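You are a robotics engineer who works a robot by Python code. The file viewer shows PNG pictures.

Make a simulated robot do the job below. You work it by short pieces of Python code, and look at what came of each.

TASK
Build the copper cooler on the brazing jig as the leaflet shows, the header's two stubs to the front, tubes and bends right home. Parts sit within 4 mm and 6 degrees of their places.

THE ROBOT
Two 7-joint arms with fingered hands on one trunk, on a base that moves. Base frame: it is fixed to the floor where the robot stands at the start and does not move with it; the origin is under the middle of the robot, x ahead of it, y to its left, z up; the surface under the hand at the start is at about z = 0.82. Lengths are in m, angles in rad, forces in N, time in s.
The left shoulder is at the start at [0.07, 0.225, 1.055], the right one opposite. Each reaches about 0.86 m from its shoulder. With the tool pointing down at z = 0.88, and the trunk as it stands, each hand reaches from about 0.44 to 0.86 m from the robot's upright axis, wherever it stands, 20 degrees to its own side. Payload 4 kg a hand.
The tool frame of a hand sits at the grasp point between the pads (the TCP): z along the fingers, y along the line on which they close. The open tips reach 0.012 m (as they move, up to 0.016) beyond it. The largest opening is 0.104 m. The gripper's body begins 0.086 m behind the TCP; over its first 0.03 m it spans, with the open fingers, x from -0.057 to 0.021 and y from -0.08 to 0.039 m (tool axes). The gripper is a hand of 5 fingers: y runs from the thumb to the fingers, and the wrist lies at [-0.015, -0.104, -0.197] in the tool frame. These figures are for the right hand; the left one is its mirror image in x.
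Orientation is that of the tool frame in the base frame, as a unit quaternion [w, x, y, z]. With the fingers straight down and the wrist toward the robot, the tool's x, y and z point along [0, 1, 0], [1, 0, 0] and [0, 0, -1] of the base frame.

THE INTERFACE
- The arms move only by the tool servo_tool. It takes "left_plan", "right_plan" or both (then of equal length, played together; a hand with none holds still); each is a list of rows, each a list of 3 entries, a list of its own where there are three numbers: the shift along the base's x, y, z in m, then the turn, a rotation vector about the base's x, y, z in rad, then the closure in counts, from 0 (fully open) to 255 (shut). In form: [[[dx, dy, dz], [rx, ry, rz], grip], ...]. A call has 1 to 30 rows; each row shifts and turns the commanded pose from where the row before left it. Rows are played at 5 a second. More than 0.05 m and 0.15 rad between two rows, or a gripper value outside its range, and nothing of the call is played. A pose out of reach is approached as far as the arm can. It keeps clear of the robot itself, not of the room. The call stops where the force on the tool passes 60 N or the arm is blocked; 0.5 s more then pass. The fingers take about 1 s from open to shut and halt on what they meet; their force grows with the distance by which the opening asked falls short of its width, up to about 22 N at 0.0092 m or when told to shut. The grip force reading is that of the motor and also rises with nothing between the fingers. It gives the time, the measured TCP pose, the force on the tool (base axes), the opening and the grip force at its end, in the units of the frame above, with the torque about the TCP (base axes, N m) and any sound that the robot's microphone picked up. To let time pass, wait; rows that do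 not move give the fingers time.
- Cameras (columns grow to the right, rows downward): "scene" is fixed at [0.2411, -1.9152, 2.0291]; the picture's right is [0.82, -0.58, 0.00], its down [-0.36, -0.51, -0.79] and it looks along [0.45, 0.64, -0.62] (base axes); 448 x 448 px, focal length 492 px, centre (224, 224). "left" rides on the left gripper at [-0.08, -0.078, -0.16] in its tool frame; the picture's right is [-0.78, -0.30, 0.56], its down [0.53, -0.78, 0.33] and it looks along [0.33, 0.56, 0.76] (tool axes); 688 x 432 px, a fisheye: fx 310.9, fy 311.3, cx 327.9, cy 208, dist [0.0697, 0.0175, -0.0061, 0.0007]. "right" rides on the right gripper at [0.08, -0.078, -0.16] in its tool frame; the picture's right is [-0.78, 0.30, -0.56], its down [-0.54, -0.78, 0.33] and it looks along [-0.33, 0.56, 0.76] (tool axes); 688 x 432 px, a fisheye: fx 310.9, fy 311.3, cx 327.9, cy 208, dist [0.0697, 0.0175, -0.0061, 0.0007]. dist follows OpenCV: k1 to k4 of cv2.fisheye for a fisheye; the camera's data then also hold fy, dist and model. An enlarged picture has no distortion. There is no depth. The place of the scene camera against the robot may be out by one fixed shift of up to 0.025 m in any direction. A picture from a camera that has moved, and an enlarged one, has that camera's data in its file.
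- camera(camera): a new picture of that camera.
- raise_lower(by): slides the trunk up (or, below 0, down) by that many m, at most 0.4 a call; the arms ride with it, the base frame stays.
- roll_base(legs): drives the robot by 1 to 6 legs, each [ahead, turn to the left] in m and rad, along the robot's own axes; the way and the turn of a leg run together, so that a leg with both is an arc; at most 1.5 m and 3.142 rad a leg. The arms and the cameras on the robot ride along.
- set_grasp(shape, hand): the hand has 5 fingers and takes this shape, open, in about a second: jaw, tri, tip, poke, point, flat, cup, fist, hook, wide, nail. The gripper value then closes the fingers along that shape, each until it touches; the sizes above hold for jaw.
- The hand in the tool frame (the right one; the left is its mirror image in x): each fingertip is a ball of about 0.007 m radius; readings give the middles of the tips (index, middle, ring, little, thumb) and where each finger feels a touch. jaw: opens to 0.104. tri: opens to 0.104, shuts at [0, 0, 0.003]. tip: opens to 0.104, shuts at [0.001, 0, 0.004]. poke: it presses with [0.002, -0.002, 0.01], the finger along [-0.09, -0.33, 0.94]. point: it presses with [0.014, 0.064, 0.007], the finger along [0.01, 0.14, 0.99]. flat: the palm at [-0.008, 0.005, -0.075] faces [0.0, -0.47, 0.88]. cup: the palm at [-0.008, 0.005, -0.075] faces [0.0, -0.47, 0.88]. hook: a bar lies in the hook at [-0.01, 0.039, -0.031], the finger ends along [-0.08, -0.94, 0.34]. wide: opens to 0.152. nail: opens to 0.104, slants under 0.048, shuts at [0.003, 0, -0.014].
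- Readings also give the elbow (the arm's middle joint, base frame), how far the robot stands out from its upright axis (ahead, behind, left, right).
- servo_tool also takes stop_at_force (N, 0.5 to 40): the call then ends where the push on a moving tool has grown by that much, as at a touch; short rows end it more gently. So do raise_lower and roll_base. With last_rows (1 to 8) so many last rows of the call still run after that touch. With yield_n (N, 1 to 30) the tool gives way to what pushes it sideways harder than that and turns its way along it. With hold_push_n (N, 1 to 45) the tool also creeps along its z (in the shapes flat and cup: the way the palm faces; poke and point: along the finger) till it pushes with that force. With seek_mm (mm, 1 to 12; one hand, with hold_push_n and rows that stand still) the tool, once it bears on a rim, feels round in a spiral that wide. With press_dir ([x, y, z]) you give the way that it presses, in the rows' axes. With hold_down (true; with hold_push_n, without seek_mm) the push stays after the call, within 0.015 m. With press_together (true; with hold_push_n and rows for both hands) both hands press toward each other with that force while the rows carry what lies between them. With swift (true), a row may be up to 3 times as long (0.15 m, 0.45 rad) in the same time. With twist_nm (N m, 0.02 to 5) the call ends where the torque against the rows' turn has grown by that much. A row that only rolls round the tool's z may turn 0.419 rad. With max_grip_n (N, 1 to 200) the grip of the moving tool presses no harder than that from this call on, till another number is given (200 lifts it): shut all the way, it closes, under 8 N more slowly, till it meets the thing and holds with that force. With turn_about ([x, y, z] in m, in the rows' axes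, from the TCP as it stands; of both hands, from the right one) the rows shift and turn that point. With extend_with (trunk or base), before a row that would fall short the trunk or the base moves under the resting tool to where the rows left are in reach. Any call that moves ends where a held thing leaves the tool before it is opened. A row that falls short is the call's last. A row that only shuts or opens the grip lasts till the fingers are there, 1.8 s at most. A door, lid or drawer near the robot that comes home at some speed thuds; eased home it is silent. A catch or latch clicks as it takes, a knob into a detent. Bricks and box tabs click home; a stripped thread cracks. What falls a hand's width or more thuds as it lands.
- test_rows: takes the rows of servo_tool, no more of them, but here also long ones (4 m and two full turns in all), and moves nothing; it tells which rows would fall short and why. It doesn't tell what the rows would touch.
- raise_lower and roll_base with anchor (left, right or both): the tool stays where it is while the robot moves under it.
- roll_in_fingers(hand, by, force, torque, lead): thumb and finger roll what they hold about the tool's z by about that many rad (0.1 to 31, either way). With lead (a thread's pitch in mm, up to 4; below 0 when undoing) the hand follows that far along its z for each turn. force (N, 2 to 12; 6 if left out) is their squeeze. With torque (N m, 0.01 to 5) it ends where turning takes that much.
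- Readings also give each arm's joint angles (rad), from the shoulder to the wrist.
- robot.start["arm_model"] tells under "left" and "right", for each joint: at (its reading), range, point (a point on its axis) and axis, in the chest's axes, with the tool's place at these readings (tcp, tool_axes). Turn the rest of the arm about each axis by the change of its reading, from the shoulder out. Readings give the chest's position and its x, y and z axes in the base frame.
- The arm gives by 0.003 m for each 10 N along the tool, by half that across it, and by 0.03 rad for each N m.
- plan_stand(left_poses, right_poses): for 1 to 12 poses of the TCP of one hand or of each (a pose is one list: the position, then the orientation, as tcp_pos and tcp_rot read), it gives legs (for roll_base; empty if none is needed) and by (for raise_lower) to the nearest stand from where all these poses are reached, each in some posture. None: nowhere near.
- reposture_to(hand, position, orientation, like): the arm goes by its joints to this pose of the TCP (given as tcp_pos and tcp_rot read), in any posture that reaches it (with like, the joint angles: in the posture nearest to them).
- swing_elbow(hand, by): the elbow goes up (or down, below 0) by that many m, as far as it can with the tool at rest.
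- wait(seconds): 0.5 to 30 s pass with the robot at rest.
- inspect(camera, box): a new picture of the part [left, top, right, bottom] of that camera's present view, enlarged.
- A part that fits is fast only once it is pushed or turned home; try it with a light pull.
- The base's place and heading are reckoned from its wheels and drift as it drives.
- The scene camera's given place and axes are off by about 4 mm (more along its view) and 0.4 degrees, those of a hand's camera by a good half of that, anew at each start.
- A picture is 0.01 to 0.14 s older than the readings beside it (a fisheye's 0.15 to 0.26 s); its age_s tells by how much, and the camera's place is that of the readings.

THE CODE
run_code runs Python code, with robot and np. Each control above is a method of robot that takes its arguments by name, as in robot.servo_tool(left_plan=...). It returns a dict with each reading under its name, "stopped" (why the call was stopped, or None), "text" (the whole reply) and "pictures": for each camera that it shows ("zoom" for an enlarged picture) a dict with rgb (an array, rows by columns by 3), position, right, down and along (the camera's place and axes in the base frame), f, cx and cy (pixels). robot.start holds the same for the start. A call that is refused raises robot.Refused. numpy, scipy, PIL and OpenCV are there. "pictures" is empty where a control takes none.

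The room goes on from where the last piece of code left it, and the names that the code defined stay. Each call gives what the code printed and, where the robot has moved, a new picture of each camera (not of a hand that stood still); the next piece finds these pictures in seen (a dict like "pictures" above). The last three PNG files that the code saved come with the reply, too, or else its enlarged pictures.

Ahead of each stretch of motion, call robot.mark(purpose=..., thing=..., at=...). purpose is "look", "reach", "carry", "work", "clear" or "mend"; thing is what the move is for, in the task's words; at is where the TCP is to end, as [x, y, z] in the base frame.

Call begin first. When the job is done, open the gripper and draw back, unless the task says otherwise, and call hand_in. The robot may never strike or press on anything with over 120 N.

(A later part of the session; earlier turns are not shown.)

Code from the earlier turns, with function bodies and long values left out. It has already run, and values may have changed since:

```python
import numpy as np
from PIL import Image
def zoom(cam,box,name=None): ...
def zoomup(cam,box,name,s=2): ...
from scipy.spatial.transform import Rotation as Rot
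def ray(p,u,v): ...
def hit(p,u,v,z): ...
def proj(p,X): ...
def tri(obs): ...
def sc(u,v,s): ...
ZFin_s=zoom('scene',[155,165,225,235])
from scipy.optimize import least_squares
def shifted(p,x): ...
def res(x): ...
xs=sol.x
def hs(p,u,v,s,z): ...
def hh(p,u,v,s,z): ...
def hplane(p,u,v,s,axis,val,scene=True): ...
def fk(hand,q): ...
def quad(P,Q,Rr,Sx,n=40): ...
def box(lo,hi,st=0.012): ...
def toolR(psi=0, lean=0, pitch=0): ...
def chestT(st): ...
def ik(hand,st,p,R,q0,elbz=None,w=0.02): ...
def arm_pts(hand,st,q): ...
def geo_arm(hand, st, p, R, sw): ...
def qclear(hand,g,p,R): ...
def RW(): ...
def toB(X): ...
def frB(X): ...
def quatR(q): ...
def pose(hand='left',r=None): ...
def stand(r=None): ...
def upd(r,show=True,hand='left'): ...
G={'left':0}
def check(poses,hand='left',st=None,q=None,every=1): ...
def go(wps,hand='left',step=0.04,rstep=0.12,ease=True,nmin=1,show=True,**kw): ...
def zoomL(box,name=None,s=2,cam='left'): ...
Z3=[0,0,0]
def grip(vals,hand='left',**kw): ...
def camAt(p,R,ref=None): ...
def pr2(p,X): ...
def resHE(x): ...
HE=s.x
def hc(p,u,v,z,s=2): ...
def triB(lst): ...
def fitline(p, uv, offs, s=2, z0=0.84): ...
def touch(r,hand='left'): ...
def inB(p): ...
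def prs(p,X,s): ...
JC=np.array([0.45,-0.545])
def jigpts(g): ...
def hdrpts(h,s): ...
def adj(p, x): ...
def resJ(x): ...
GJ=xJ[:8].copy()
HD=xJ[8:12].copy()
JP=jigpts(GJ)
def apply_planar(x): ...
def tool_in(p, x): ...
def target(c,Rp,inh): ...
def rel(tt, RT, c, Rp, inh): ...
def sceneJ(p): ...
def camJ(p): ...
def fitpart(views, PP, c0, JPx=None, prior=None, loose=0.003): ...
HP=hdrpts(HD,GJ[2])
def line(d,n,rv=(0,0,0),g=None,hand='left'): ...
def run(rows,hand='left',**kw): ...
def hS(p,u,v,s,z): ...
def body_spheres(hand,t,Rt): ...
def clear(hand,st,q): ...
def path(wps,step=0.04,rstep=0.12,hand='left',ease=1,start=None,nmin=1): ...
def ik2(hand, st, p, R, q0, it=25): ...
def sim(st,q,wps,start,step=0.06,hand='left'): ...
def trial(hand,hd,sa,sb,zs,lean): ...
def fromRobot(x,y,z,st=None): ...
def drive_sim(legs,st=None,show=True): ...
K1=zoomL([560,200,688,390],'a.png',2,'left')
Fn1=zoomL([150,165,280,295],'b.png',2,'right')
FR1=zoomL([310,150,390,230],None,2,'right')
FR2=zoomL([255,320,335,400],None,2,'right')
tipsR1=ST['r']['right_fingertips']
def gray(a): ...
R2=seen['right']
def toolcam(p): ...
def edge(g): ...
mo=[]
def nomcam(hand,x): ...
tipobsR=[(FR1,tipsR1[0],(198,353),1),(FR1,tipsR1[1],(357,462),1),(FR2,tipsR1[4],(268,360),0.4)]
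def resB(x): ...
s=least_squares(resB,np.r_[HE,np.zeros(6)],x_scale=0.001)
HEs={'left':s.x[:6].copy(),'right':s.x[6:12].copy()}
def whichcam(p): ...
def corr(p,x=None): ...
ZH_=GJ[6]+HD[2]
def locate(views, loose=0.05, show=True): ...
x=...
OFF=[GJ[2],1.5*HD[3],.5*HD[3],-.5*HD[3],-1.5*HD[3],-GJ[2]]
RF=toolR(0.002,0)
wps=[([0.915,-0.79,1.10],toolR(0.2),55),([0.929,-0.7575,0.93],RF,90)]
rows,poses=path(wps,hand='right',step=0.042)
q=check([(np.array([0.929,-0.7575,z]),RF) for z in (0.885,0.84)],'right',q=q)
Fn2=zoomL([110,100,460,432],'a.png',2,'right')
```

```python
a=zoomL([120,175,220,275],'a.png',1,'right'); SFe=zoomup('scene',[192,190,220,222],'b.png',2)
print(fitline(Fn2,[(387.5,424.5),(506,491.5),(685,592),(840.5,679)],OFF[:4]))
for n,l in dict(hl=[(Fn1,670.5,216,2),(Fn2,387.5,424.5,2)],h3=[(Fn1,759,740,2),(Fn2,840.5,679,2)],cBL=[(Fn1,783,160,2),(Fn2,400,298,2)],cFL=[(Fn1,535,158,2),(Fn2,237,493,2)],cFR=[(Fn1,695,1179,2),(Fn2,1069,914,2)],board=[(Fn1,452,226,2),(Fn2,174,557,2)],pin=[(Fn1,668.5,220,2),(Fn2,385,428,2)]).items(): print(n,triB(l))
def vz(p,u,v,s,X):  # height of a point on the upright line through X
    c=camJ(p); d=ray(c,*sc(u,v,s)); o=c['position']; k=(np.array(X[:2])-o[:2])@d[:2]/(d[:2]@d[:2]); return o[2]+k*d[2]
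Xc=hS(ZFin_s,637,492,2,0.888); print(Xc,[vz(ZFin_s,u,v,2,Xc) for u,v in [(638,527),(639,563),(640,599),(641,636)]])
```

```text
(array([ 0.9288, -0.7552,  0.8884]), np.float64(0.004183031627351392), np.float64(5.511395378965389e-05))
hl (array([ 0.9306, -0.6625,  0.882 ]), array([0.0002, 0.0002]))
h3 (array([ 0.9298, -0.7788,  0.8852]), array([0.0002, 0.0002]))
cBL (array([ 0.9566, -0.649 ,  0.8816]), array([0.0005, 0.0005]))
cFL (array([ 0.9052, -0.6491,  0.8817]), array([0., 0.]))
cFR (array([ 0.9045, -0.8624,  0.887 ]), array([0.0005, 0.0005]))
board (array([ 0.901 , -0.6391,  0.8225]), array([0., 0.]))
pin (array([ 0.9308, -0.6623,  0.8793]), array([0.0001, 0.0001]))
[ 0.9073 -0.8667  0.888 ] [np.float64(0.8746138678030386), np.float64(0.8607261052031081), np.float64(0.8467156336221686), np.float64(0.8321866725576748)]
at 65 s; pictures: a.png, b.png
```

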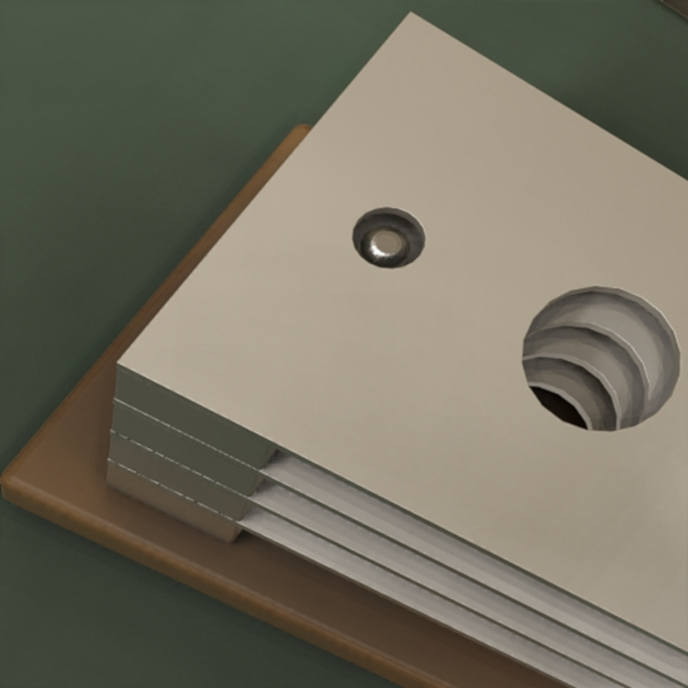

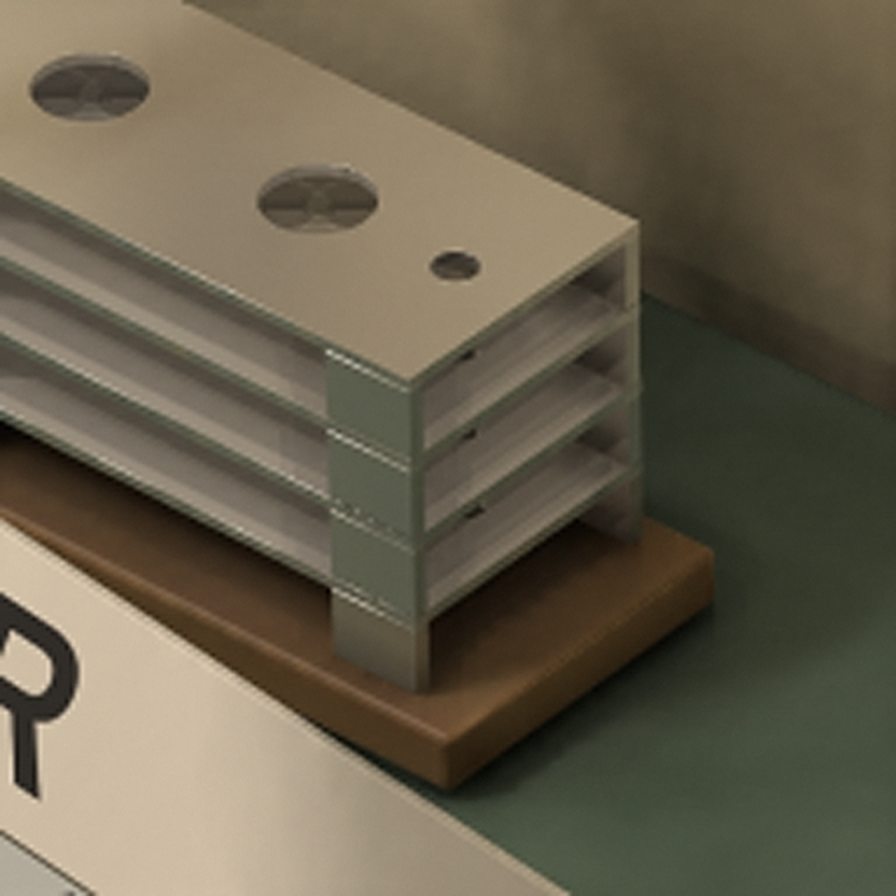

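```python
FC=np.array([0.9293,-0.7555]); RF=toolR(0.003,0)
r=go([(np.r_[FC,0.884],RF,100)],'right',step=0.016,ease=1)
r=grip([122,255],'right'); print(touch(r,'right'))
Fn3=zoomL([110,80,460,430],'a.png',2,'right')
```

```text
t 66.5 stop: None | tcp [ 0.9295 -0.7566  0.8855] F [0.3, 0.3, 0.6] T [0.0, 0.03, 0.02] open 0.0622 grip 0.0
   stand [ 0.161 -0.89   0.908  1.355] elbow [ 0.673  -1.0119  1.209 ] q [0.778, 0.922, -1.14, 1.119, 0.55, -0.953, 1.422] {'cooler': 0.067, 'loader': 0.057, 'wall': 0.033}
    ["right joints allow a turn about the tool's z of: [1.047, -0.698]"]
   err [ 0.2248 -1.1404  1.5   ] mm [ 0.      0.     -0.0035]
t 67.8 stop: None | tcp [ 0.9301 -0.757   0.8859] F [0.1, 1.0, 0.3] T [-0.03, 0.02, 0.01] open 0.0431 grip 22.7
   stand [ 0.161 -0.89   0.908  1.355] elbow [ 0.673  -1.0119  1.209 ] q [0.778, 0.923, -1.14, 1.119, 0.55, -0.953, 1.421] {'cooler': 0.067, 'loader': 0.057, 'wall': 0.033}
    ["right joints allow a turn about the tool's z of: [1.047, -0.698]"]
[[0.0091, 0.0314, 0.0042], [-0.0087, 0.0313, 0.0042], [-0.0254, -0.0073, -0.0619], [-0.0363, -0.0069, -0.0677], [0.0, -0.0291, 0.0026]]
['right_touch: [[0.009, 0.0264, 0.004], [-0.0083, 0.0262, 0.0039], -, -, [-0.0002, -0.0242, 0.0032]]']
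at 68 s; pictures: scene, right, a.png
```

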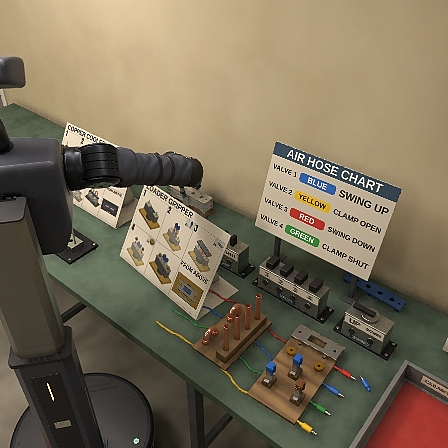

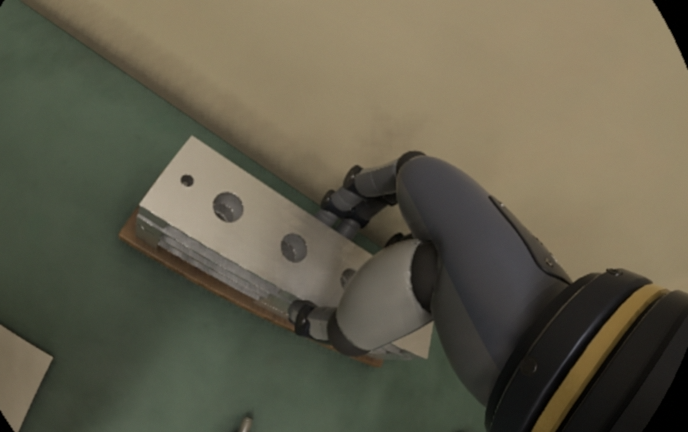

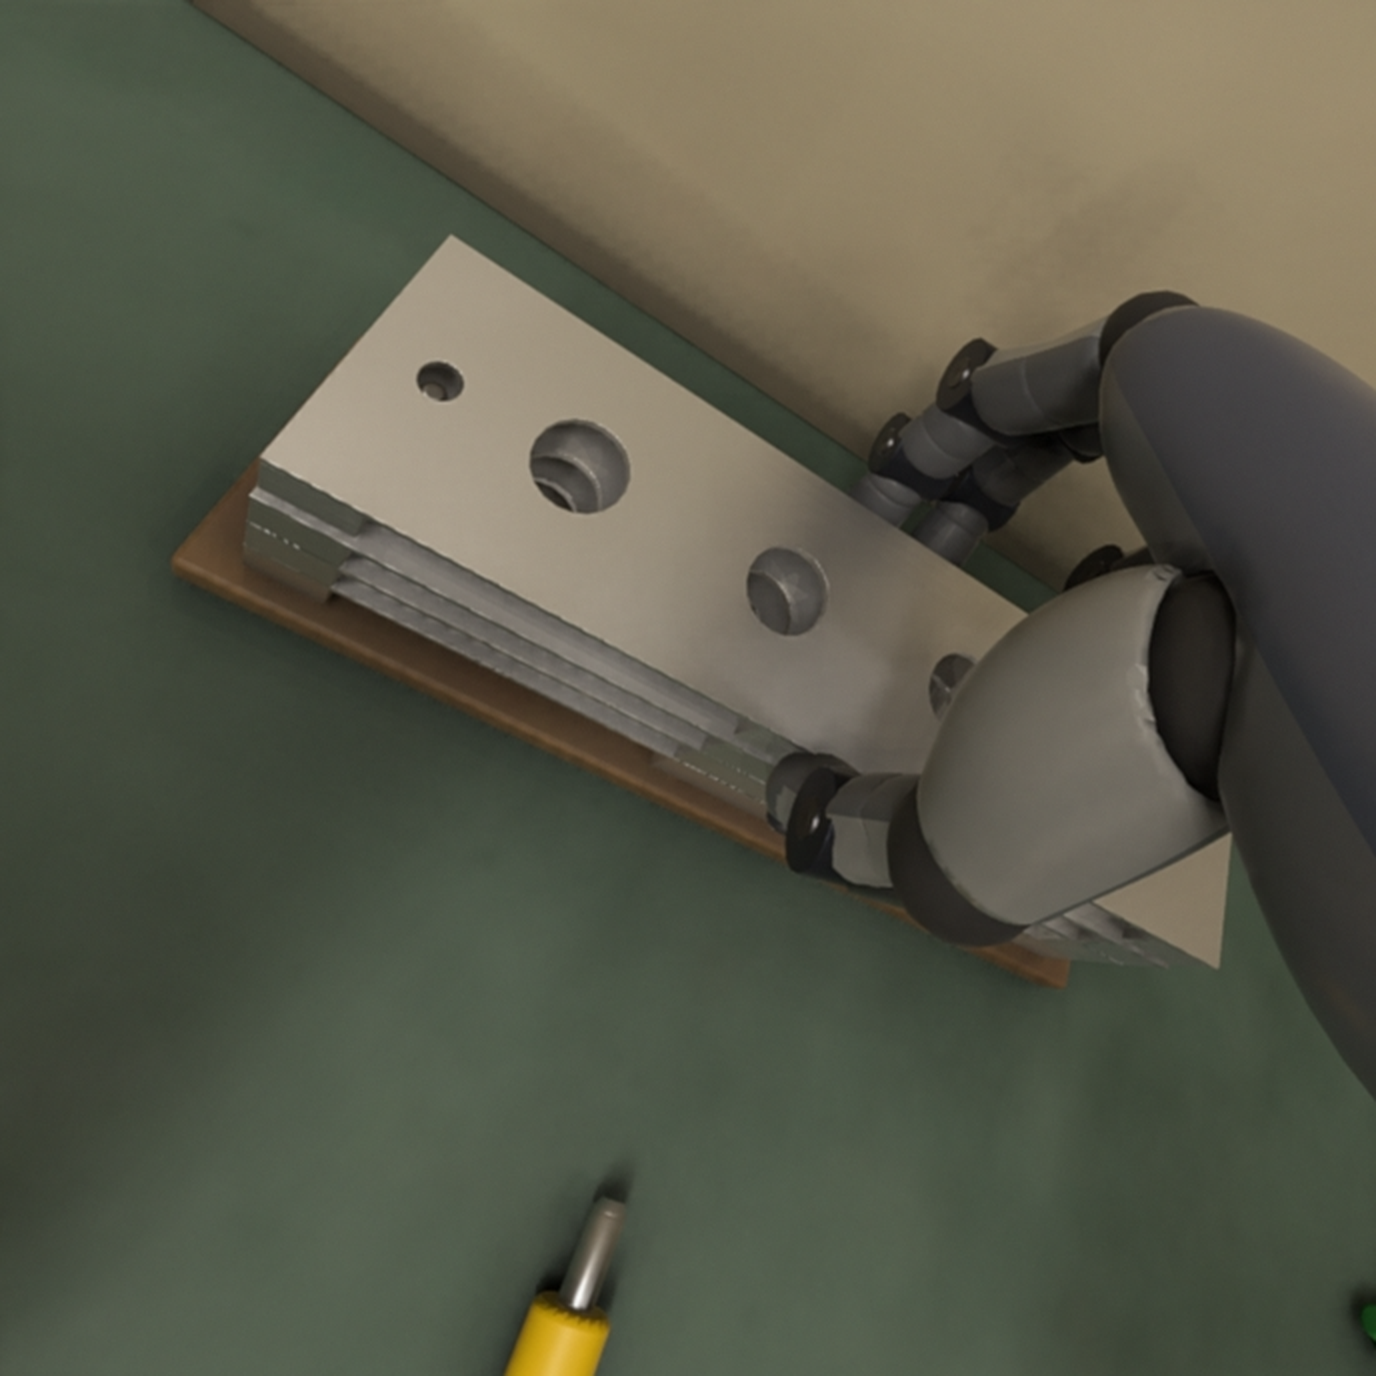

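```python
from scipy.ndimage import map_coordinates, gaussian_filter
from PIL import ImageDraw
def projN(p,X):
    d=X-p['position']; z=d@p['along']; return np.c_[p['cx']+p['f']*(d@p['right'])/z,p['cy']+p['f']*(d@p['down'])/z]
def circ(c,r,n=24,a0=0,a1=2*np.pi):
    t=np.linspace(a0,a1,n,endpoint=False); return np.c_[c[0]+r*np.cos(t),c[1]+r*np.sin(t),np.full(n,c[2])],np.c_[-np.sin(t),np.cos(t),0*t]
def seg(a,b,n=16):
    a,b=np.array(a,float),np.array(b,float); t=np.linspace(0.06,0.94,n)[:,None]; return a+(b-a)*t,np.tile((b-a)/np.linalg.norm(b-a),(n,1))
def join(L): return np.vstack([x[0] for x in L]),np.vstack([x[1] for x in L])
def finmodel(m,rb=0.009,rs=0.0038,L=0.1053,Wd=0.0251):
    # m=+1: camera on the +b side (right hand), -1: on the -b side
    return join([circ([0,m*OFF[0],0],rs,16),circ([0,m*OFF[1],0],rb),circ([0,m*OFF[2],0],rb),seg([-Wd,m*L,0],[Wd,m*L,0],14),seg([Wd,m*L,0],[Wd,m*0.025,0],16),seg([-Wd,m*L,0],[-Wd,m*0.025,0],16),
       seg([-Wd,-m*0.075,0],[-Wd,-m*L,0],8),seg([-Wd,-m*L,0],[-0.005,-m*L,0],8)])
def edges(p,cam,X,T,rad):
    img=gaussian_filter(p['rgb'].astype(float),(0.7,0.7,0)); uv=projN(cam,X); t=projN(cam,X+T*1e-4)-uv; t/=np.linalg.norm(t,axis=1)[:,None]; n=np.c_[-t[:,1],t[:,0]]
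    ss=np.arange(-rad,rad+0.01,0.25); P=uv[:,None]+n[:,None]*ss[None,:,None]
    g=0
    for k in (-1,0,1):
        Q=P+k*t[:,None]; g=g+np.stack([map_coordinates(img[...,c],[Q[...,1],Q[...,0]],order=1,mode='nearest') for c in range(3)],-1)/3
    gr=np.linalg.norm(np.gradient(g,axis=1),axis=-1)*4; j=(gr*np.exp(-0.25*(ss/rad)**2)).argmax(1); st_=gr[np.arange(len(j)),j]
    ok=(st_>3)&(j>0)&(j<len(ss)-1)&(uv.min(1)>rad)&(uv.max(1)<p['rgb'].shape[0]-rad)
    return P[np.arange(len(j)),j],n,ok
def edgefit(p,model,c,R,rads=(7,4,2.5,2),prior=(0.05,0.03,0.1),cam=None,draw=None,show=True):
    cam=cam or camJ(p); X0,T0=model; x=np.zeros(6); c=np.array(c,float)
    for rad in rads:
        Rx=Rot.from_rotvec(x[3:]).as_matrix()@R; E,n,ok=edges(p,cam,X0@Rx.T+c+x[:3],T0@Rx.T,rad)
        def f(y):
            Ry=Rot.from_rotvec(y[3:]).as_matrix()@R
            return np.r_[(((projN(cam,X0@Ry.T+c+y[:3])-E)*n).sum(1))[ok],y[3:]/np.array(prior)*0.5,y[:3]/0.03*0.5]
        s=least_squares(f,x,loss='soft_l1' if rad>3 else 'cauchy',f_scale=0.6,x_scale=0.01); x=s.x
    Rx=Rot.from_rotvec(x[3:]).as_matrix()@R; e=s.fun[:-6]
    if show: print('  fit c',c+x[:3],'rot',Rot.from_matrix(Rx).as_rotvec(),'n',ok.sum(),'/',len(ok),'med',round(float(np.median(abs(e))),2),'in',round(float((abs(e)<1).mean()),2))
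    if draw:
        im=Image.fromarray(p['rgb']); d=ImageDraw.Draw(im)
        for u,v in projN(cam,X0@Rx.T+c+x[:3]): d.ellipse([u-1,v-1,u+1,v+1],fill=(255,0,0))
        im.save(draw)
    return c+x[:3],Rx
def toolB(p):
    t,Rt=p['tool']; return toB(t),RW().T@Rt
FM=finmodel(1)
c,Rf=edgefit(Fn3,FM,[0.931,-0.7555,0.888],np.eye(3),draw='a.png')
tt,RT=toolB(Fn3); inh=(RT.T@(c-tt),RT.T@Rf); print(inh[0])
edgefit(Fn2,FM,[0.929,-0.7555,0.888],np.eye(3))
def carry_wps(p,zc):
    return [([p[0],p[1],zc],RF,255),([0.915,-0.755,1.04],RF,255),([0.83,-0.73,1.125],RF,255),([0.70,-0.66,1.115],RF,255),([0.575,-0.585,1.035],RF,255),([0.497,-0.547,0.985],RF,255)]
wps=carry_wps(pose('right')[0],0.92)
rows,poses=path(wps,hand='right',step=0.034,ease=3); q=check(poses,'right',every=3); print(len(rows),robot.test_rows(right_plan=rows[:30])['text'])
```

```text
fit c [ 0.9296 -0.7567  0.8897] rot [-0.0102 -0.0144 -0.0021] n 123 / 126 med 0.25 in 0.79
[ 0.0003 -0.0005 -0.0038]
  fit c [ 0.9289 -0.7551  0.8884] rot [-0.0011 -0.0032  0.0037] n 123 / 126 med 0.3 in 0.89
0 [ 0.93  -0.757  0.894] e0.000 elb [ 0.68 -1.02  1.21] [ 0.8  1.  -1.1  1.2  0.6 -1.   1.4] {'wall': 0.037}
3 [ 0.927 -0.757  0.97 ] e0.000 elb [ 0.69 -1.04  1.25] [ 0.8  1.1 -1.1  1.4  0.6 -1.1  1.4] {'wall': 0.04}
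6 [ 0.905 -0.753  1.063] e0.000 elb [ 0.69 -1.06  1.28] [ 1.   1.2 -1.   1.6  0.7 -1.4  1.4] {}
9 [ 0.828 -0.729  1.125] e0.000 elb [ 0.7  -1.05  1.29] [ 1.   1.2 -1.   1.9  0.7 -1.6  1.5] {}
12 [ 0.741 -0.684  1.12 ] e0.000 elb [ 0.7  -1.    1.27] [ 1.1  1.  -1.1  2.   0.7 -1.9  1.7] {}
15 [ 0.659 -0.636  1.099] e0.000 elb [ 0.69 -0.93  1.25] [ 1.1  0.8 -1.2  2.   0.7 -2.   1.9] {}
18 [ 0.587 -0.591  1.043] e0.000 elb [ 0.67 -0.86  1.23] [ 1.1  0.5 -1.4  1.9  0.6 -2.   2.1] {}
21 [ 0.516 -0.556  0.997] e0.000 elb [ 0.62 -0.8   1.21] [ 1.1  0.3 -1.5  1.8  0.6 -2.   2.3] {}
23 [ 0.497 -0.547  0.985] e0.000 elb [ 0.61 -0.79  1.2 ] [ 1.1  0.2 -1.5  1.7  0.6 -2.   2.3] {}
24 every row is in reach
right fingertips at the last pose, as now bent (base frame): [[0.667, -0.402, 0.98], [0.671, -0.419, 0.98], [0.639, -0.444, 1.046], [0.641, -0.455, 1.052], [0.611, -0.426, 0.981]]
at 68 s; pictures: scene, a.png
```

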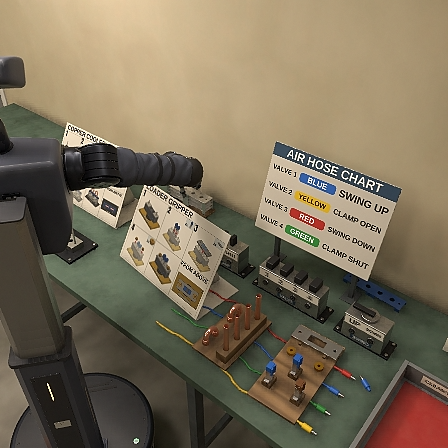

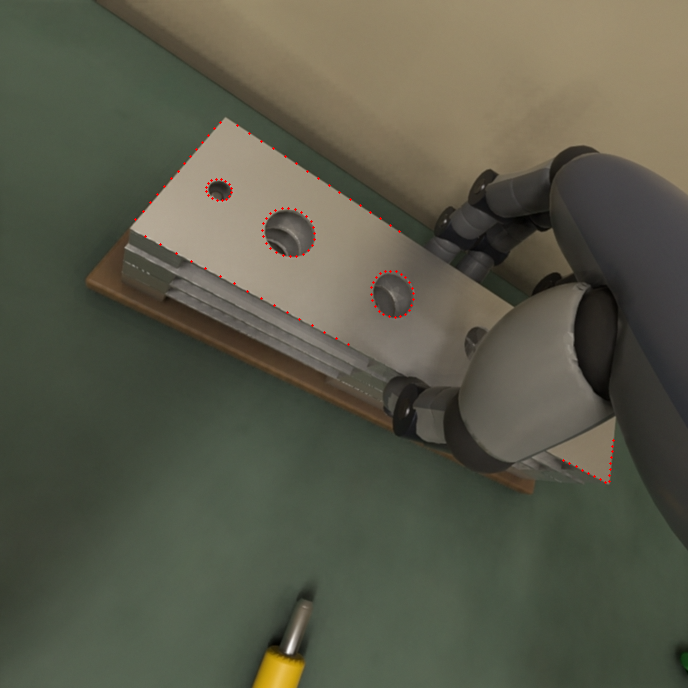

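```python
def carry_wps(p,zc):
    return [([p[0],p[1],zc],RF,255),([0.917,-0.755,1.045],RF,255),([0.835,-0.735,1.13],RF,255),([0.705,-0.665,1.122],RF,255),([0.575,-0.585,1.035],RF,255),([0.492,-0.547,0.98],RF,255)]
robot.mark(purpose='carry',thing='first fin',at=list(frB([0.45,-0.545,0.867])))
r=go(carry_wps(pose('right')[0],0.92),'right',step=0.032,ease=3)
P1=zoomL([80,80,460,432],'a.png',2,'right')
```

```text
t 73.5 stop: None | tcp [ 0.4907 -0.5463  0.9767] F [0.7, -0.3, -0.8] T [-0.03, 0.0, 0.02] open 0.0429 grip 21.6
   stand [ 0.161 -0.89   0.908  1.353] elbow [ 0.6053 -0.769   1.2447] q [1.236, 0.223, -1.751, 1.702, 0.789, -1.871, 2.423] {'jig': 0.071}
    ["right joints allow a turn about the tool's z of: [0.698, -2.094]"]
   err [-1.2772  0.6946 -3.3   ] mm [ 0.0012 -0.0016  0.0009]
at 73 s; pictures: scene, right, a.png
```

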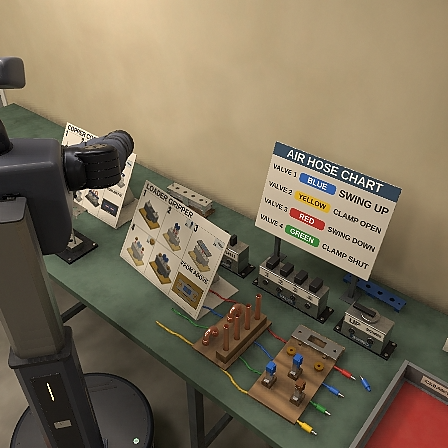

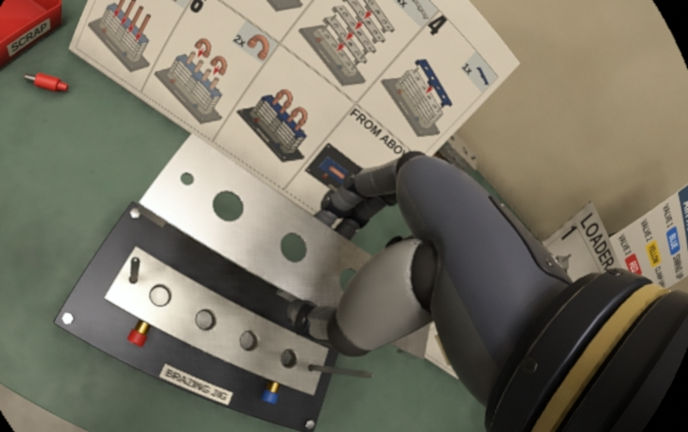

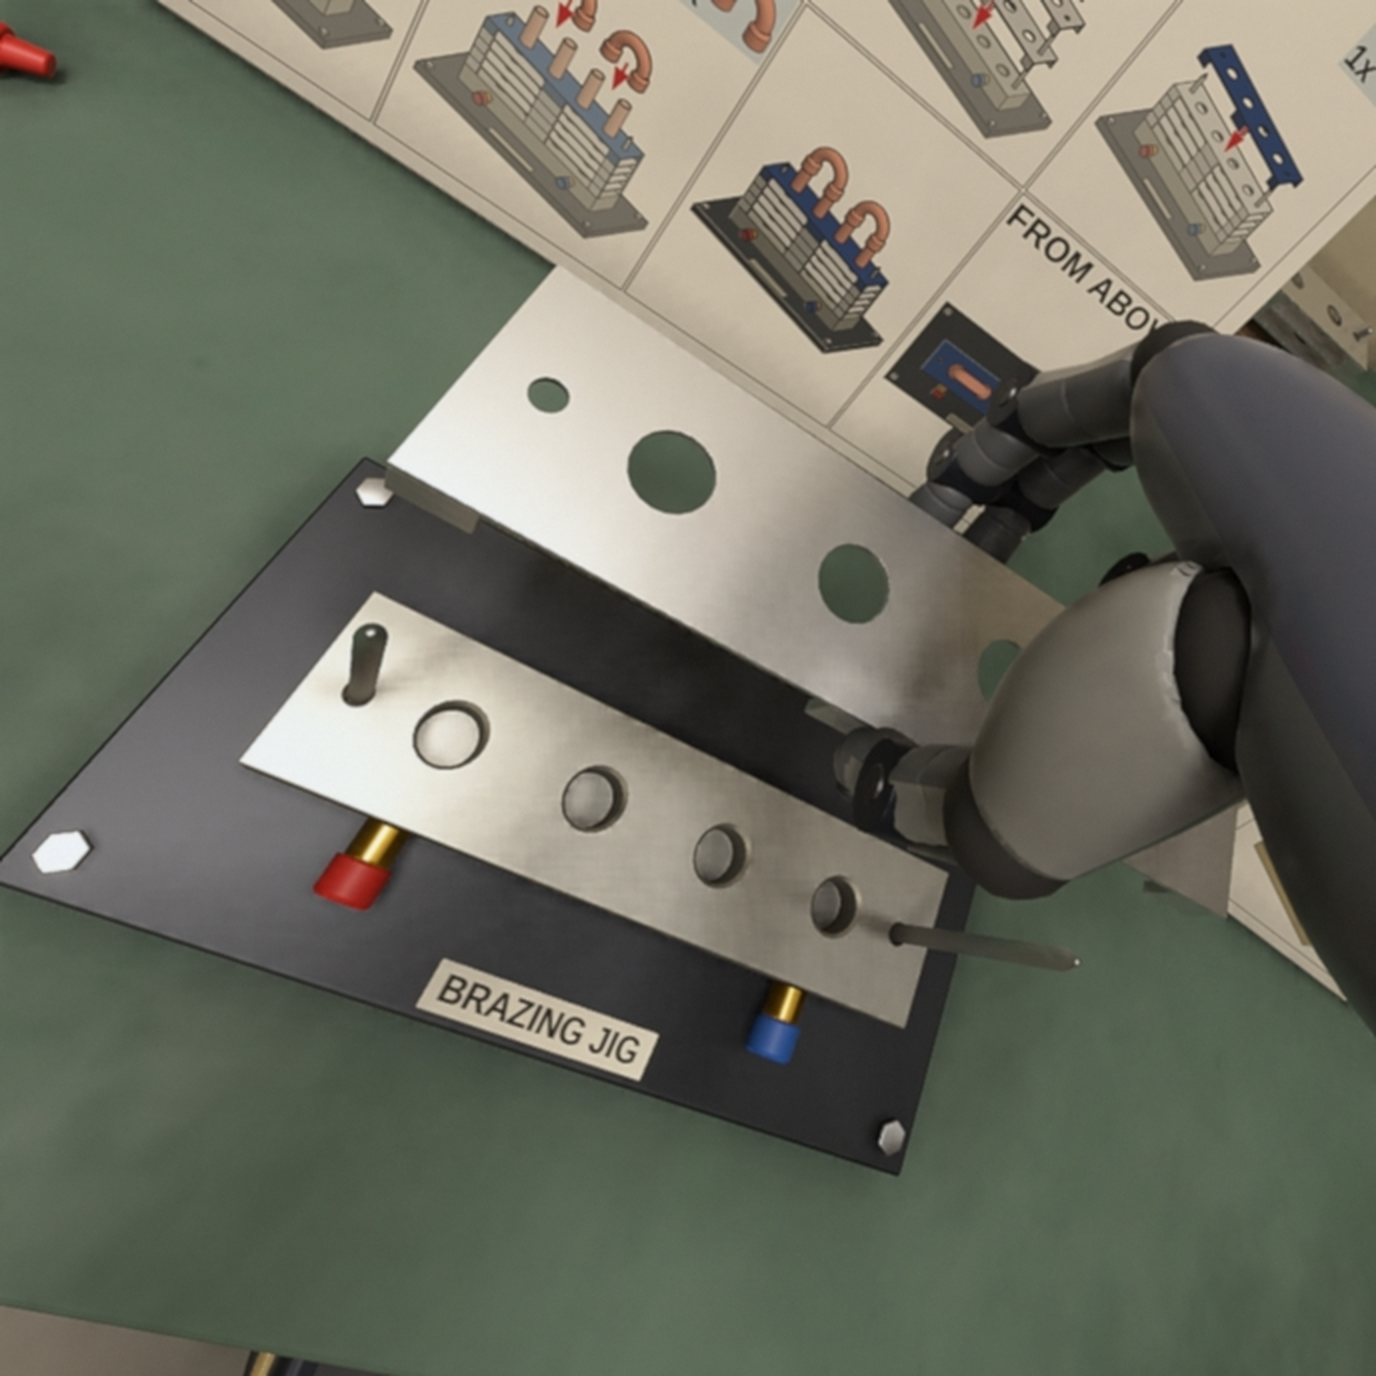

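```python
x=locate([(P1,2,dict(FL=(61,850),FR=(892,1137),BL=(374,491),pL=(371,633),pR=(1076.5,962),Hh1=(451,735),Hh2=(595,798),Hh3=(721,855),Hh4=(833,906),HcFL=(240,761),HcBL=(375,592),HcFR=(906,1027),HcBR=(948,876)))],loose=0.01)
xi=x[3:9]+[x[0],x[1],0,0,0,x[2]]
cam=adj(camJ(P1),xi); tt,RT=tool_in(P1,xi)
c,Rf=edgefit(P1,FM,tt+RT@inh[0],RT@inh[1],cam=cam)
inh=(RT.T@(c-tt),RT.T@Rf); print(inh[0],tt,pose('right')[0])
print('pins seen at their heights',hit(cam,*sc(371,633,2),GJ[3]),hit(cam,*sc(1076.5,962,2),GJ[4]))
```

```text
planar [ 0.001  -0.0031  0.0003] [[ 0.     -0.     -0.0003  0.0004 -0.0012  0.    ]] [-0.4  0.5 -0.4  0.3  0.1  0.3 -0.6  0.  -0.2  0.5  1.1 -0.4  0.3  0.1  0.7  0.   1.4 -0.   0.1 -0.3  0.2 -0.  -1.5  0.2 -0.5 -1.4  0.  -0.  -0.2
  0.1 -0.4  0.   0.1 -0.3  0. ]
  fit c [ 0.4929 -0.5475  0.9819] rot [ 0.0134 -0.0106  0.0063] n 126 / 126 med 0.29 in 0.84
[ 0.0019  0.001  -0.0055] [ 0.4919 -0.5494  0.9764] [ 0.4907 -0.5463  0.9767]
pins seen at their heights [ 0.4501 -0.4529  0.9405] [ 0.4503 -0.6374  0.947 ]
at 73 s; pictures: none, as the robot has not moved
```

```python
FPt=dict(hl=[0,OFF[0],0],h1=[0,OFF[1],0],h2=[0,OFF[2],0],h3=[0,OFF[3],0],h4=[0,OFF[4],0],hr=[0,OFF[5],0],cFL=[-.0251,.1053,0],cBL=[.0251,.1053,0],cFR=[-.0251,-.1053,0],cBR=[.0251,-.1053,0])
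def pnp(cam,obs,c,PP=FPt,s=2,R=np.eye(3),prior=(0.1,0.03,0.2)):
    def f(y):
        Ry=Rot.from_rotvec(y[3:]).as_matrix()@R
        return np.r_[np.concatenate([prs(cam,c+y[:3]+Ry@np.array(PP[k]),s)-uv for k,uv in obs.items()]),y[3:]/np.array(prior)]
    so=least_squares(f,np.zeros(6),x_scale=0.01); y=so.x; Ry=Rot.from_rotvec(y[3:]).as_matrix()@R
    print('  pnp',c+y[:3],Rot.from_matrix(Ry).as_rotvec(),np.round(so.fun[:-3],1)); return c+y[:3],Ry
pnp(camJ(Fn3),dict(hl=(440,381),h1=(579.5,466),h2=(788,590),cFL=(261,458),cBL=(451,234),cFR=(1218,968)),np.array([0.93,-0.756,0.888]))
c2,Rf2=pnp(cam,dict(hl=(548,394.5),h1=(671.5,472),h2=(853,583),cFL=(387,462),cFR=(1228,917)),c)
edgefit(P1,FM,c2,Rf2,cam=cam,rads=(3,2,2),draw='a.png')
im=Image.open('a.png').crop((470,370,660,490)).resize((760,480),Image.LANCZOS); im.save('a.png')
```

```text
pnp [ 0.9296 -0.7569  0.8898] [-0.0077 -0.0183  0.0001] [ 0.2  0.6  1.4 -0.3 -0.5 -0.9 -1.1 -0.1  0.1  0.5 -0.1  0.2]
  pnp [ 0.493  -0.5476  0.9819] [ 0.0114 -0.0034  0.0079] [-0.5  1.2  0.4 -0.4  0.5 -0.6 -0.1 -0.4 -0.2  0.2]
  fit c [ 0.4929 -0.5475  0.9819] rot [ 0.013  -0.0108  0.006 ] n 126 / 126 med 0.28 in 0.81
at 73 s; pictures: a.png
```

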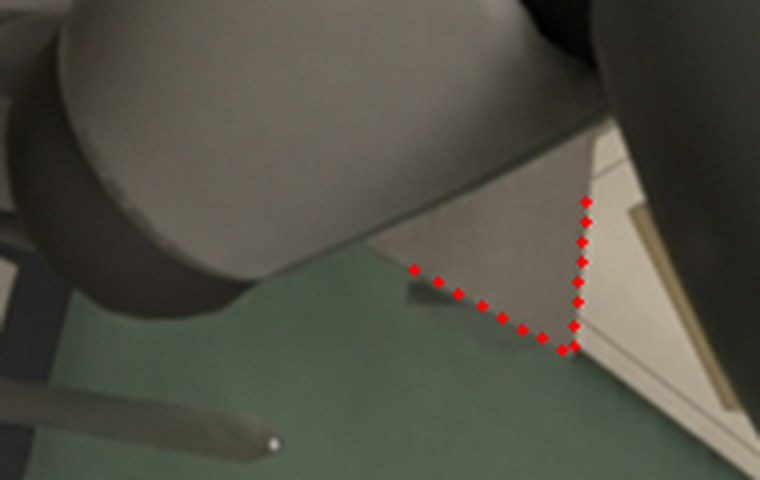

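```python
def rel(tt,RT,c,Rp,inh,hand):
    p1,R1=target(c,Rp,inh); p,R=pose(hand); return p+(p1-tt),R1@RT.T@R
apply_planar(xi)
p1,R1=rel(tt,RT,[JC[0],JC[1],GJ[4]+0.006],np.eye(3),inh,'right')
r=go([(p1+[0.006,0,0.018],R1,255),(p1,R1,255)],'right',step=0.014,ease=1)
P2=zoomL([80,80,460,432],'a.png',1,'right')
tt,RT=toolB(P2)
c,Rf=edgefit(P2,FM,tt+RT@inh[0],RT@inh[1])
P2z=zoomL([130,130,250,250],'b.png',1,'right')
print([np.round(proj(camJ(P2z),JP[k]),1) for k in('pL',)],[np.round(proj(camJ(P2),JP[k]),1) for k in('FL','FR','HcFL','HcFR')])
```

```text
t 75.2 stop: None | tcp [ 0.4495 -0.5468  0.9514] F [0.3, 0.4, 0.3] T [0.02, 0.0, -0.04] open 0.0429 grip 21.9
   stand [ 0.162 -0.894  0.908  1.355] elbow [ 0.5774 -0.7539  1.222 ] q [1.168, 0.108, -1.775, 1.62, 0.777, -1.887, 2.477] {'jig': 0.039}
    ["right joints allow a turn about the tool's z of: [0.698, -2.269]"]
   err [0.7513 0.2756 3.5424] mm [-0.0027 -0.0029  0.0047]
  fit c [ 0.4475 -0.5437  0.9556] rot [-0.0058 -0.0114 -0.0009] n 126 / 126 med 0.27 in 0.81
[array([353.9, 337.8])] [array([104. , 332.1]), array([487.5, 496.4]), array([188.9, 291.9]), array([494.5, 442.3])]
at 75 s; pictures: scene, right, a.png, b.png
```

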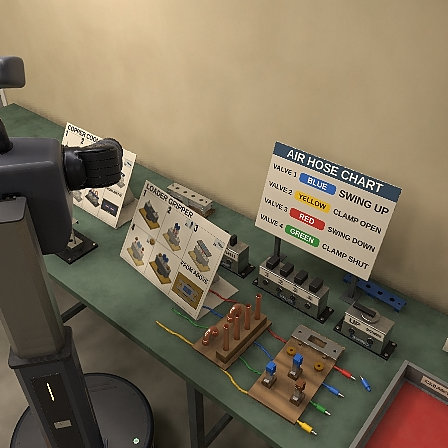

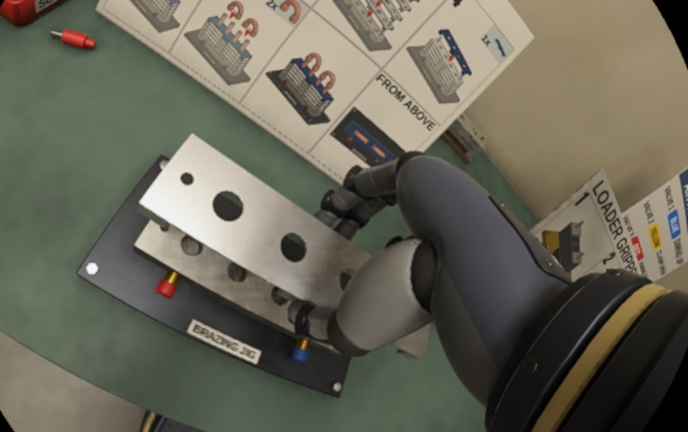

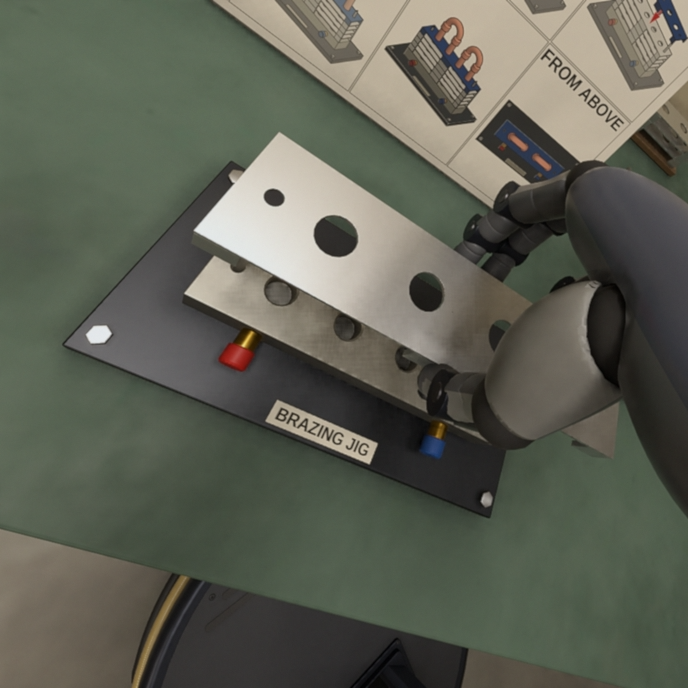

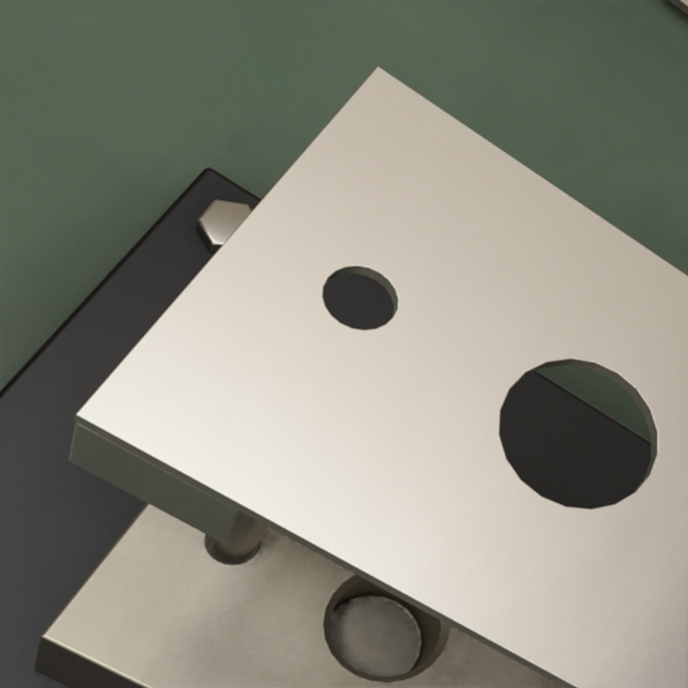

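```python
x=locate([(P2,1,dict(FL=(98.2,334.6),FR=(486.6,498.3),HcFL=(183,294.5))),],loose=0.005,show=False)
def locate1(p,obs,s=1,sig=0.7,extra=None):
    # one picture's own correction from known points (extra: more zooms of the same moment)
    L=[(p,obs,s)]+(extra or []); cams=[camJ(a[0]) for a in L]
    def f(y):
        r=[]
        for cm,(a,o,s_) in zip(cams,L):
            q=adj(cm,y)
            for k,uv in o.items(): r+=list((prs(q,JP[k],s_)-uv)/sig/max(1,a['f']*s_/500))
        return np.r_[r,y/[.004,.004,.0015,.003,.003,.006]]
    so=least_squares(f,np.zeros(6),x_scale=0.01); print('  cam corr',so.x,np.round(so.fun[:-6],1)); return so.x
xi=locate1(P2,dict(FL=(98.2,334.6),FR=(486.6,498.3)),extra=[(P2z,dict(HcFL=(41,638),BL=(227,220),Hh1=(386,627)),1)])
cam=adj(camJ(P2),xi); tt,RT=tool_in(P2,xi)
c,Rf=edgefit(P2,FM,tt+RT@inh[0],RT@inh[1],cam=cam)
print('holes',c+Rf@FPt['hl'],c+Rf@FPt['hr'],JP['pL'],JP['pR'])
print('plate corners',hit(cam,63,344,GJ[6]),hit(cam,491.5,517,GJ[6]))
```

```text
cam corr [ 0.0024 -0.001  -0.0011 -0.0009  0.0021 -0.0024] [-0.5 -0.1 -0.1  0.3  0.3 -0.2 -0.5  1.6  0.5 -1.3]
  fit c [ 0.4495 -0.5449  0.9544] rot [-0.0067 -0.0093 -0.0033] n 126 / 126 med 0.27 in 0.81
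holes [ 0.4498 -0.4526  0.9538] [ 0.4492 -0.6372  0.9551] [np.float64(0.45), np.float64(-0.4527080510911183), np.float64(0.9404558019512655)] [np.float64(0.45), np.float64(-0.6372919489088817), np.float64(0.947019852745318)]
plate corners [ 0.3861 -0.4104  0.8325] [ 0.3861 -0.6811  0.8325]
at 75 s; pictures: none, as the robot has not moved
```

```python
rows=line([0.0005,0,-0.004],1,(0.005,0.006,0.003),hand='right')+line([0,0,-0.016],4,hand='right')+line([0,0,-0.068],14,hand='right')
r=run(rows,'right',stop_at_force=3)
P3=zoomL([60,20,460,420],'a.png',1,'right')
```

```text
t 79.6 stop: stopped in row 19 (right hand): the force on the tool changed by as much as was asked; the commanded pose now lies on the row's line, as far along as the tool got | tcp [ 0.4505 -0.5452  0.8669] F [0.1, 0.0, -0.5] T [-0.01, 0.01, -0.01] open 0.0425 grip 22.3
   stand [ 0.162 -0.894  0.908  1.356] elbow [ 0.5541 -0.76    1.1822] q [1.037, 0.068, -1.854, 1.415, 0.66, -1.716, 2.466] {'jig': -0.031}
    ["right joints allow a turn about the tool's z of: [1.047, -6.283]", "stopped in row 19 (right hand): the force on the tool changed by as much as was asked; the commanded pose now lies on the row's line, as far along as the tool got"]
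at 80 s; pictures: scene, right, a.png
```

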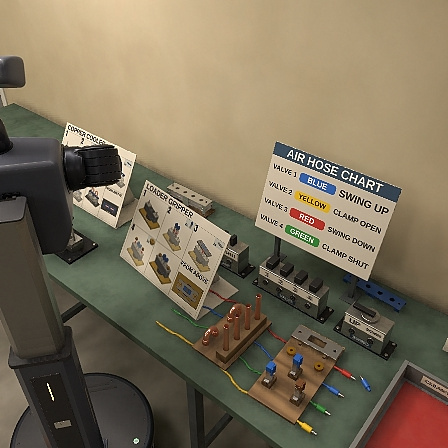

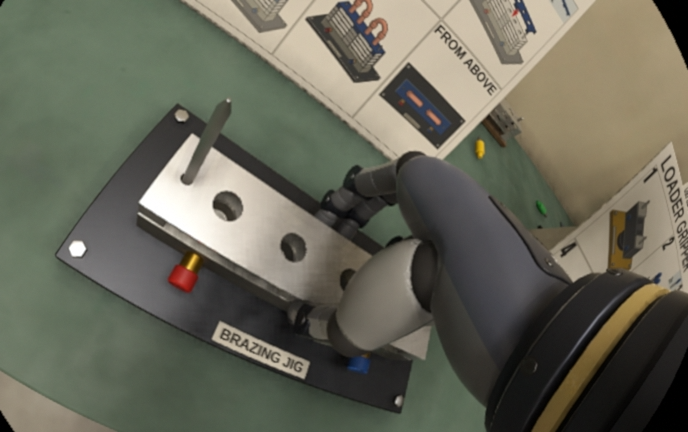

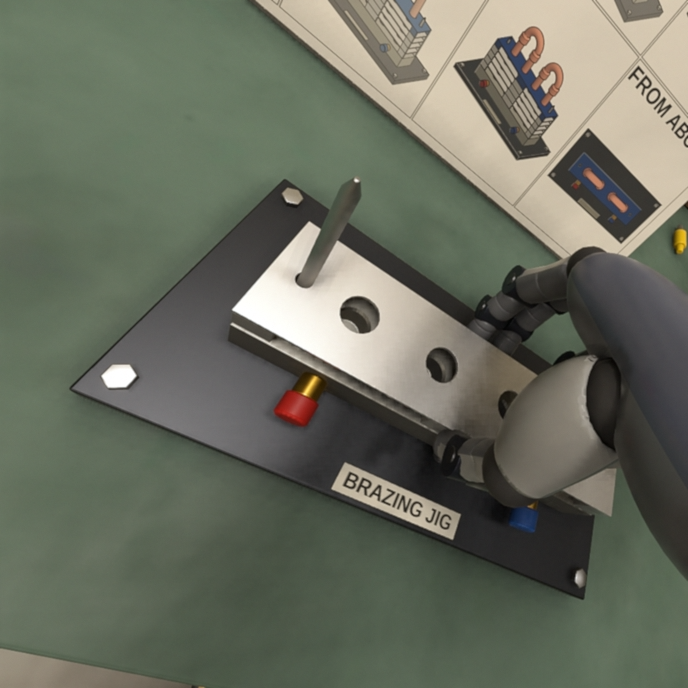

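```python
def back_to_stack(zt_):
    robot.mark(purpose='clear',thing='fin',at=list(frB([0.46,-0.546,0.96])))
    upd(robot.servo_tool(right_plan=[[Z3,Z3,100]]),False,'right'); G['right']=100
    p,R=pose('right')
    robot.mark(purpose='reach',thing='next fin',at=list(frB([FC[0],FC[1],zt_-0.003])))
    wps=[(p+[0,0,0.04],RF,100),([0.50,-0.555,0.985],RF,100),([0.58,-0.59,1.045],RF,100),([0.705,-0.665,1.125],RF,100),([0.835,-0.735,1.13],RF,100),([0.917,-0.756,1.04],RF,100),([FC[0],FC[1],zt_+0.03],RF,100)]
    return go(wps,'right',step=0.044,ease=1)
FC=np.array([0.9293,-0.7586])
r=back_to_stack(0.873)
Fn4=zoomL([110,100,460,432],None,2,'right')
c,Rf=edgefit(Fn4,FM,[FC[0],FC[1],0.874],np.eye(3),prior=(0.003,0.003,0.1),draw='a.png')
```

```text
t 85.6 stop: None | tcp [ 0.9296 -0.7578  0.9033] F [0.6, -0.9, 0.0] T [-0.03, 0.03, -0.05] open 0.0634 grip 0.2
   stand [ 0.162 -0.894  0.908  1.356] elbow [ 0.6982 -0.9986  1.2701] q [1.164, 0.974, -1.777, 1.166, 0.764, -0.85, 1.627] {'cooler': 0.063, 'wall': 0.032}
    ["right joints allow a turn about the tool's z of: [1.047, -0.524]"]
   err [0.3254 0.8387 0.3   ] mm [-0.0012  0.0016 -0.0004]
  fit c [ 0.9291 -0.759   0.8746] rot [-0.0013  0.0003  0.0034] n 122 / 126 med 0.48 in 0.91
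at 86 s; pictures: scene, right, a.png
```

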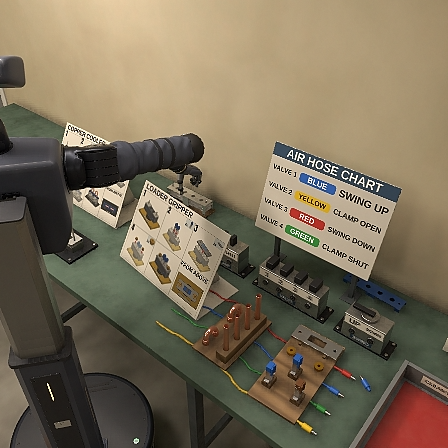

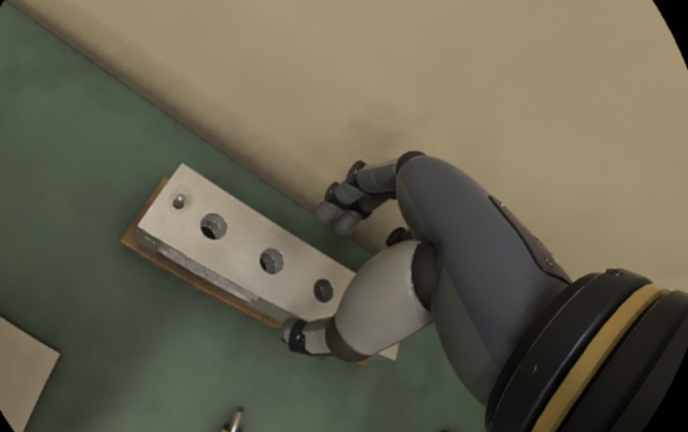

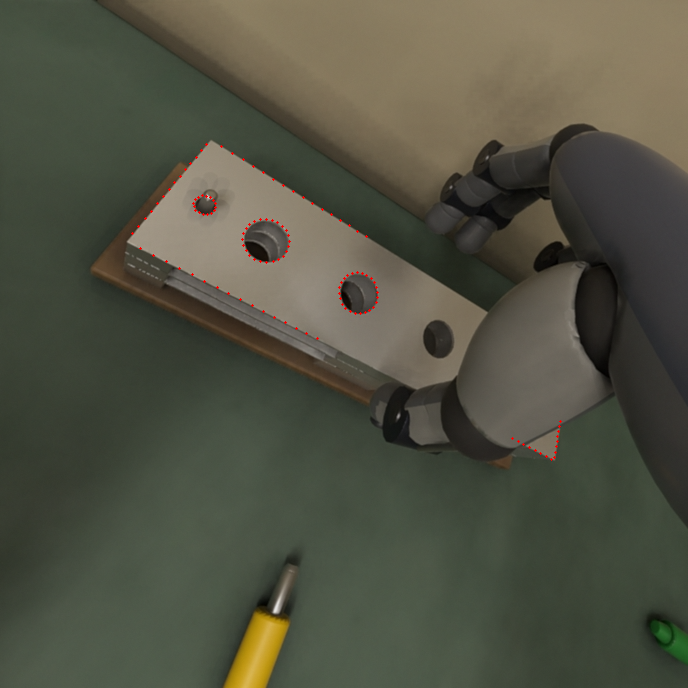

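```python
def pick_fin(c,name):
    robot.mark(purpose='reach',thing=name,at=list(frB([c[0],c[1],c[2]-0.004])))
    r=go([(np.array([c[0]-0.0005,c[1],c[2]-0.0042]),RF,105)],'right',step=0.014,ease=1,show=False)
    r=grip([122,255],'right'); print(touch(r,'right'))
    return r
def carry_fin(name,zseat):
    robot.mark(purpose='carry',thing=name,at=list(frB([0.45,-0.545,zseat])))
    p=pose('right')[0]
    wps=[([p[0],p[1],0.905],RF,255),([p[0]-0.001,p[1],0.93],RF,255),([0.917,-0.757,1.045],RF,255),([0.835,-0.735,1.13],RF,255),([0.705,-0.665,1.122],RF,255),([0.57,-0.58,1.035],RF,255),([0.48,-0.546,0.978],RF,255)]
    return go(wps,'right',step=0.032,ease=3)
r=pick_fin(c,'second fin')
if np.linalg.norm(r['right_contact_force'][:2])<3.5 and 0.04<r['right_opening']<0.047:
    r=carry_fin('second fin',0.881)
    P4=zoomL([80,80,460,432],'a.png',1,'right')
```

```text
t 88.3 stop: None | tcp [ 0.9312 -0.7589  0.8698] F [0.6, 0.3, 0.5] T [0.0, 0.03, 0.01] open 0.0429 grip 22.0
   stand [ 0.162 -0.894  0.908  1.356] elbow [ 0.6922 -0.9835  1.252 ] q [1.096, 0.915, -1.768, 1.063, 0.744, -0.787, 1.649] {'cooler': 0.076, 'loader': 0.075, 'wall': 0.031}
    ["right joints allow a turn about the tool's z of: [0.873, -0.524]"]
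[[0.0073, 0.0307, 0.0038], [-0.0088, 0.0307, 0.003], [-0.0246, -0.0073, -0.0618], [-0.0358, -0.008, -0.0662], [0.0, -0.029, 0.003]]
['right_touch: [[0.0078, 0.0262, 0.004], [-0.0085, 0.0261, 0.0028], -, -, [0.0, -0.0235, 0.0034]]']
t 94.1 stop: None | tcp [ 0.4787 -0.5469  0.9771] F [-0.4, -0.5, -1.1] T [0.0, -0.01, 0.0] open 0.043 grip 22.0
   stand [ 0.162 -0.894  0.908  1.355] elbow [ 0.5986 -0.7657  1.2424] q [1.234, 0.192, -1.759, 1.691, 0.799, -1.876, 2.454] {'jig': 0.068}
    ["right joints allow a turn about the tool's z of: [0.698, -2.094]"]
   err [-1.2652 -0.9184 -0.9   ] mm [ 0.006   0.0021 -0.0004]
at 94 s; pictures: scene, right, a.png
```

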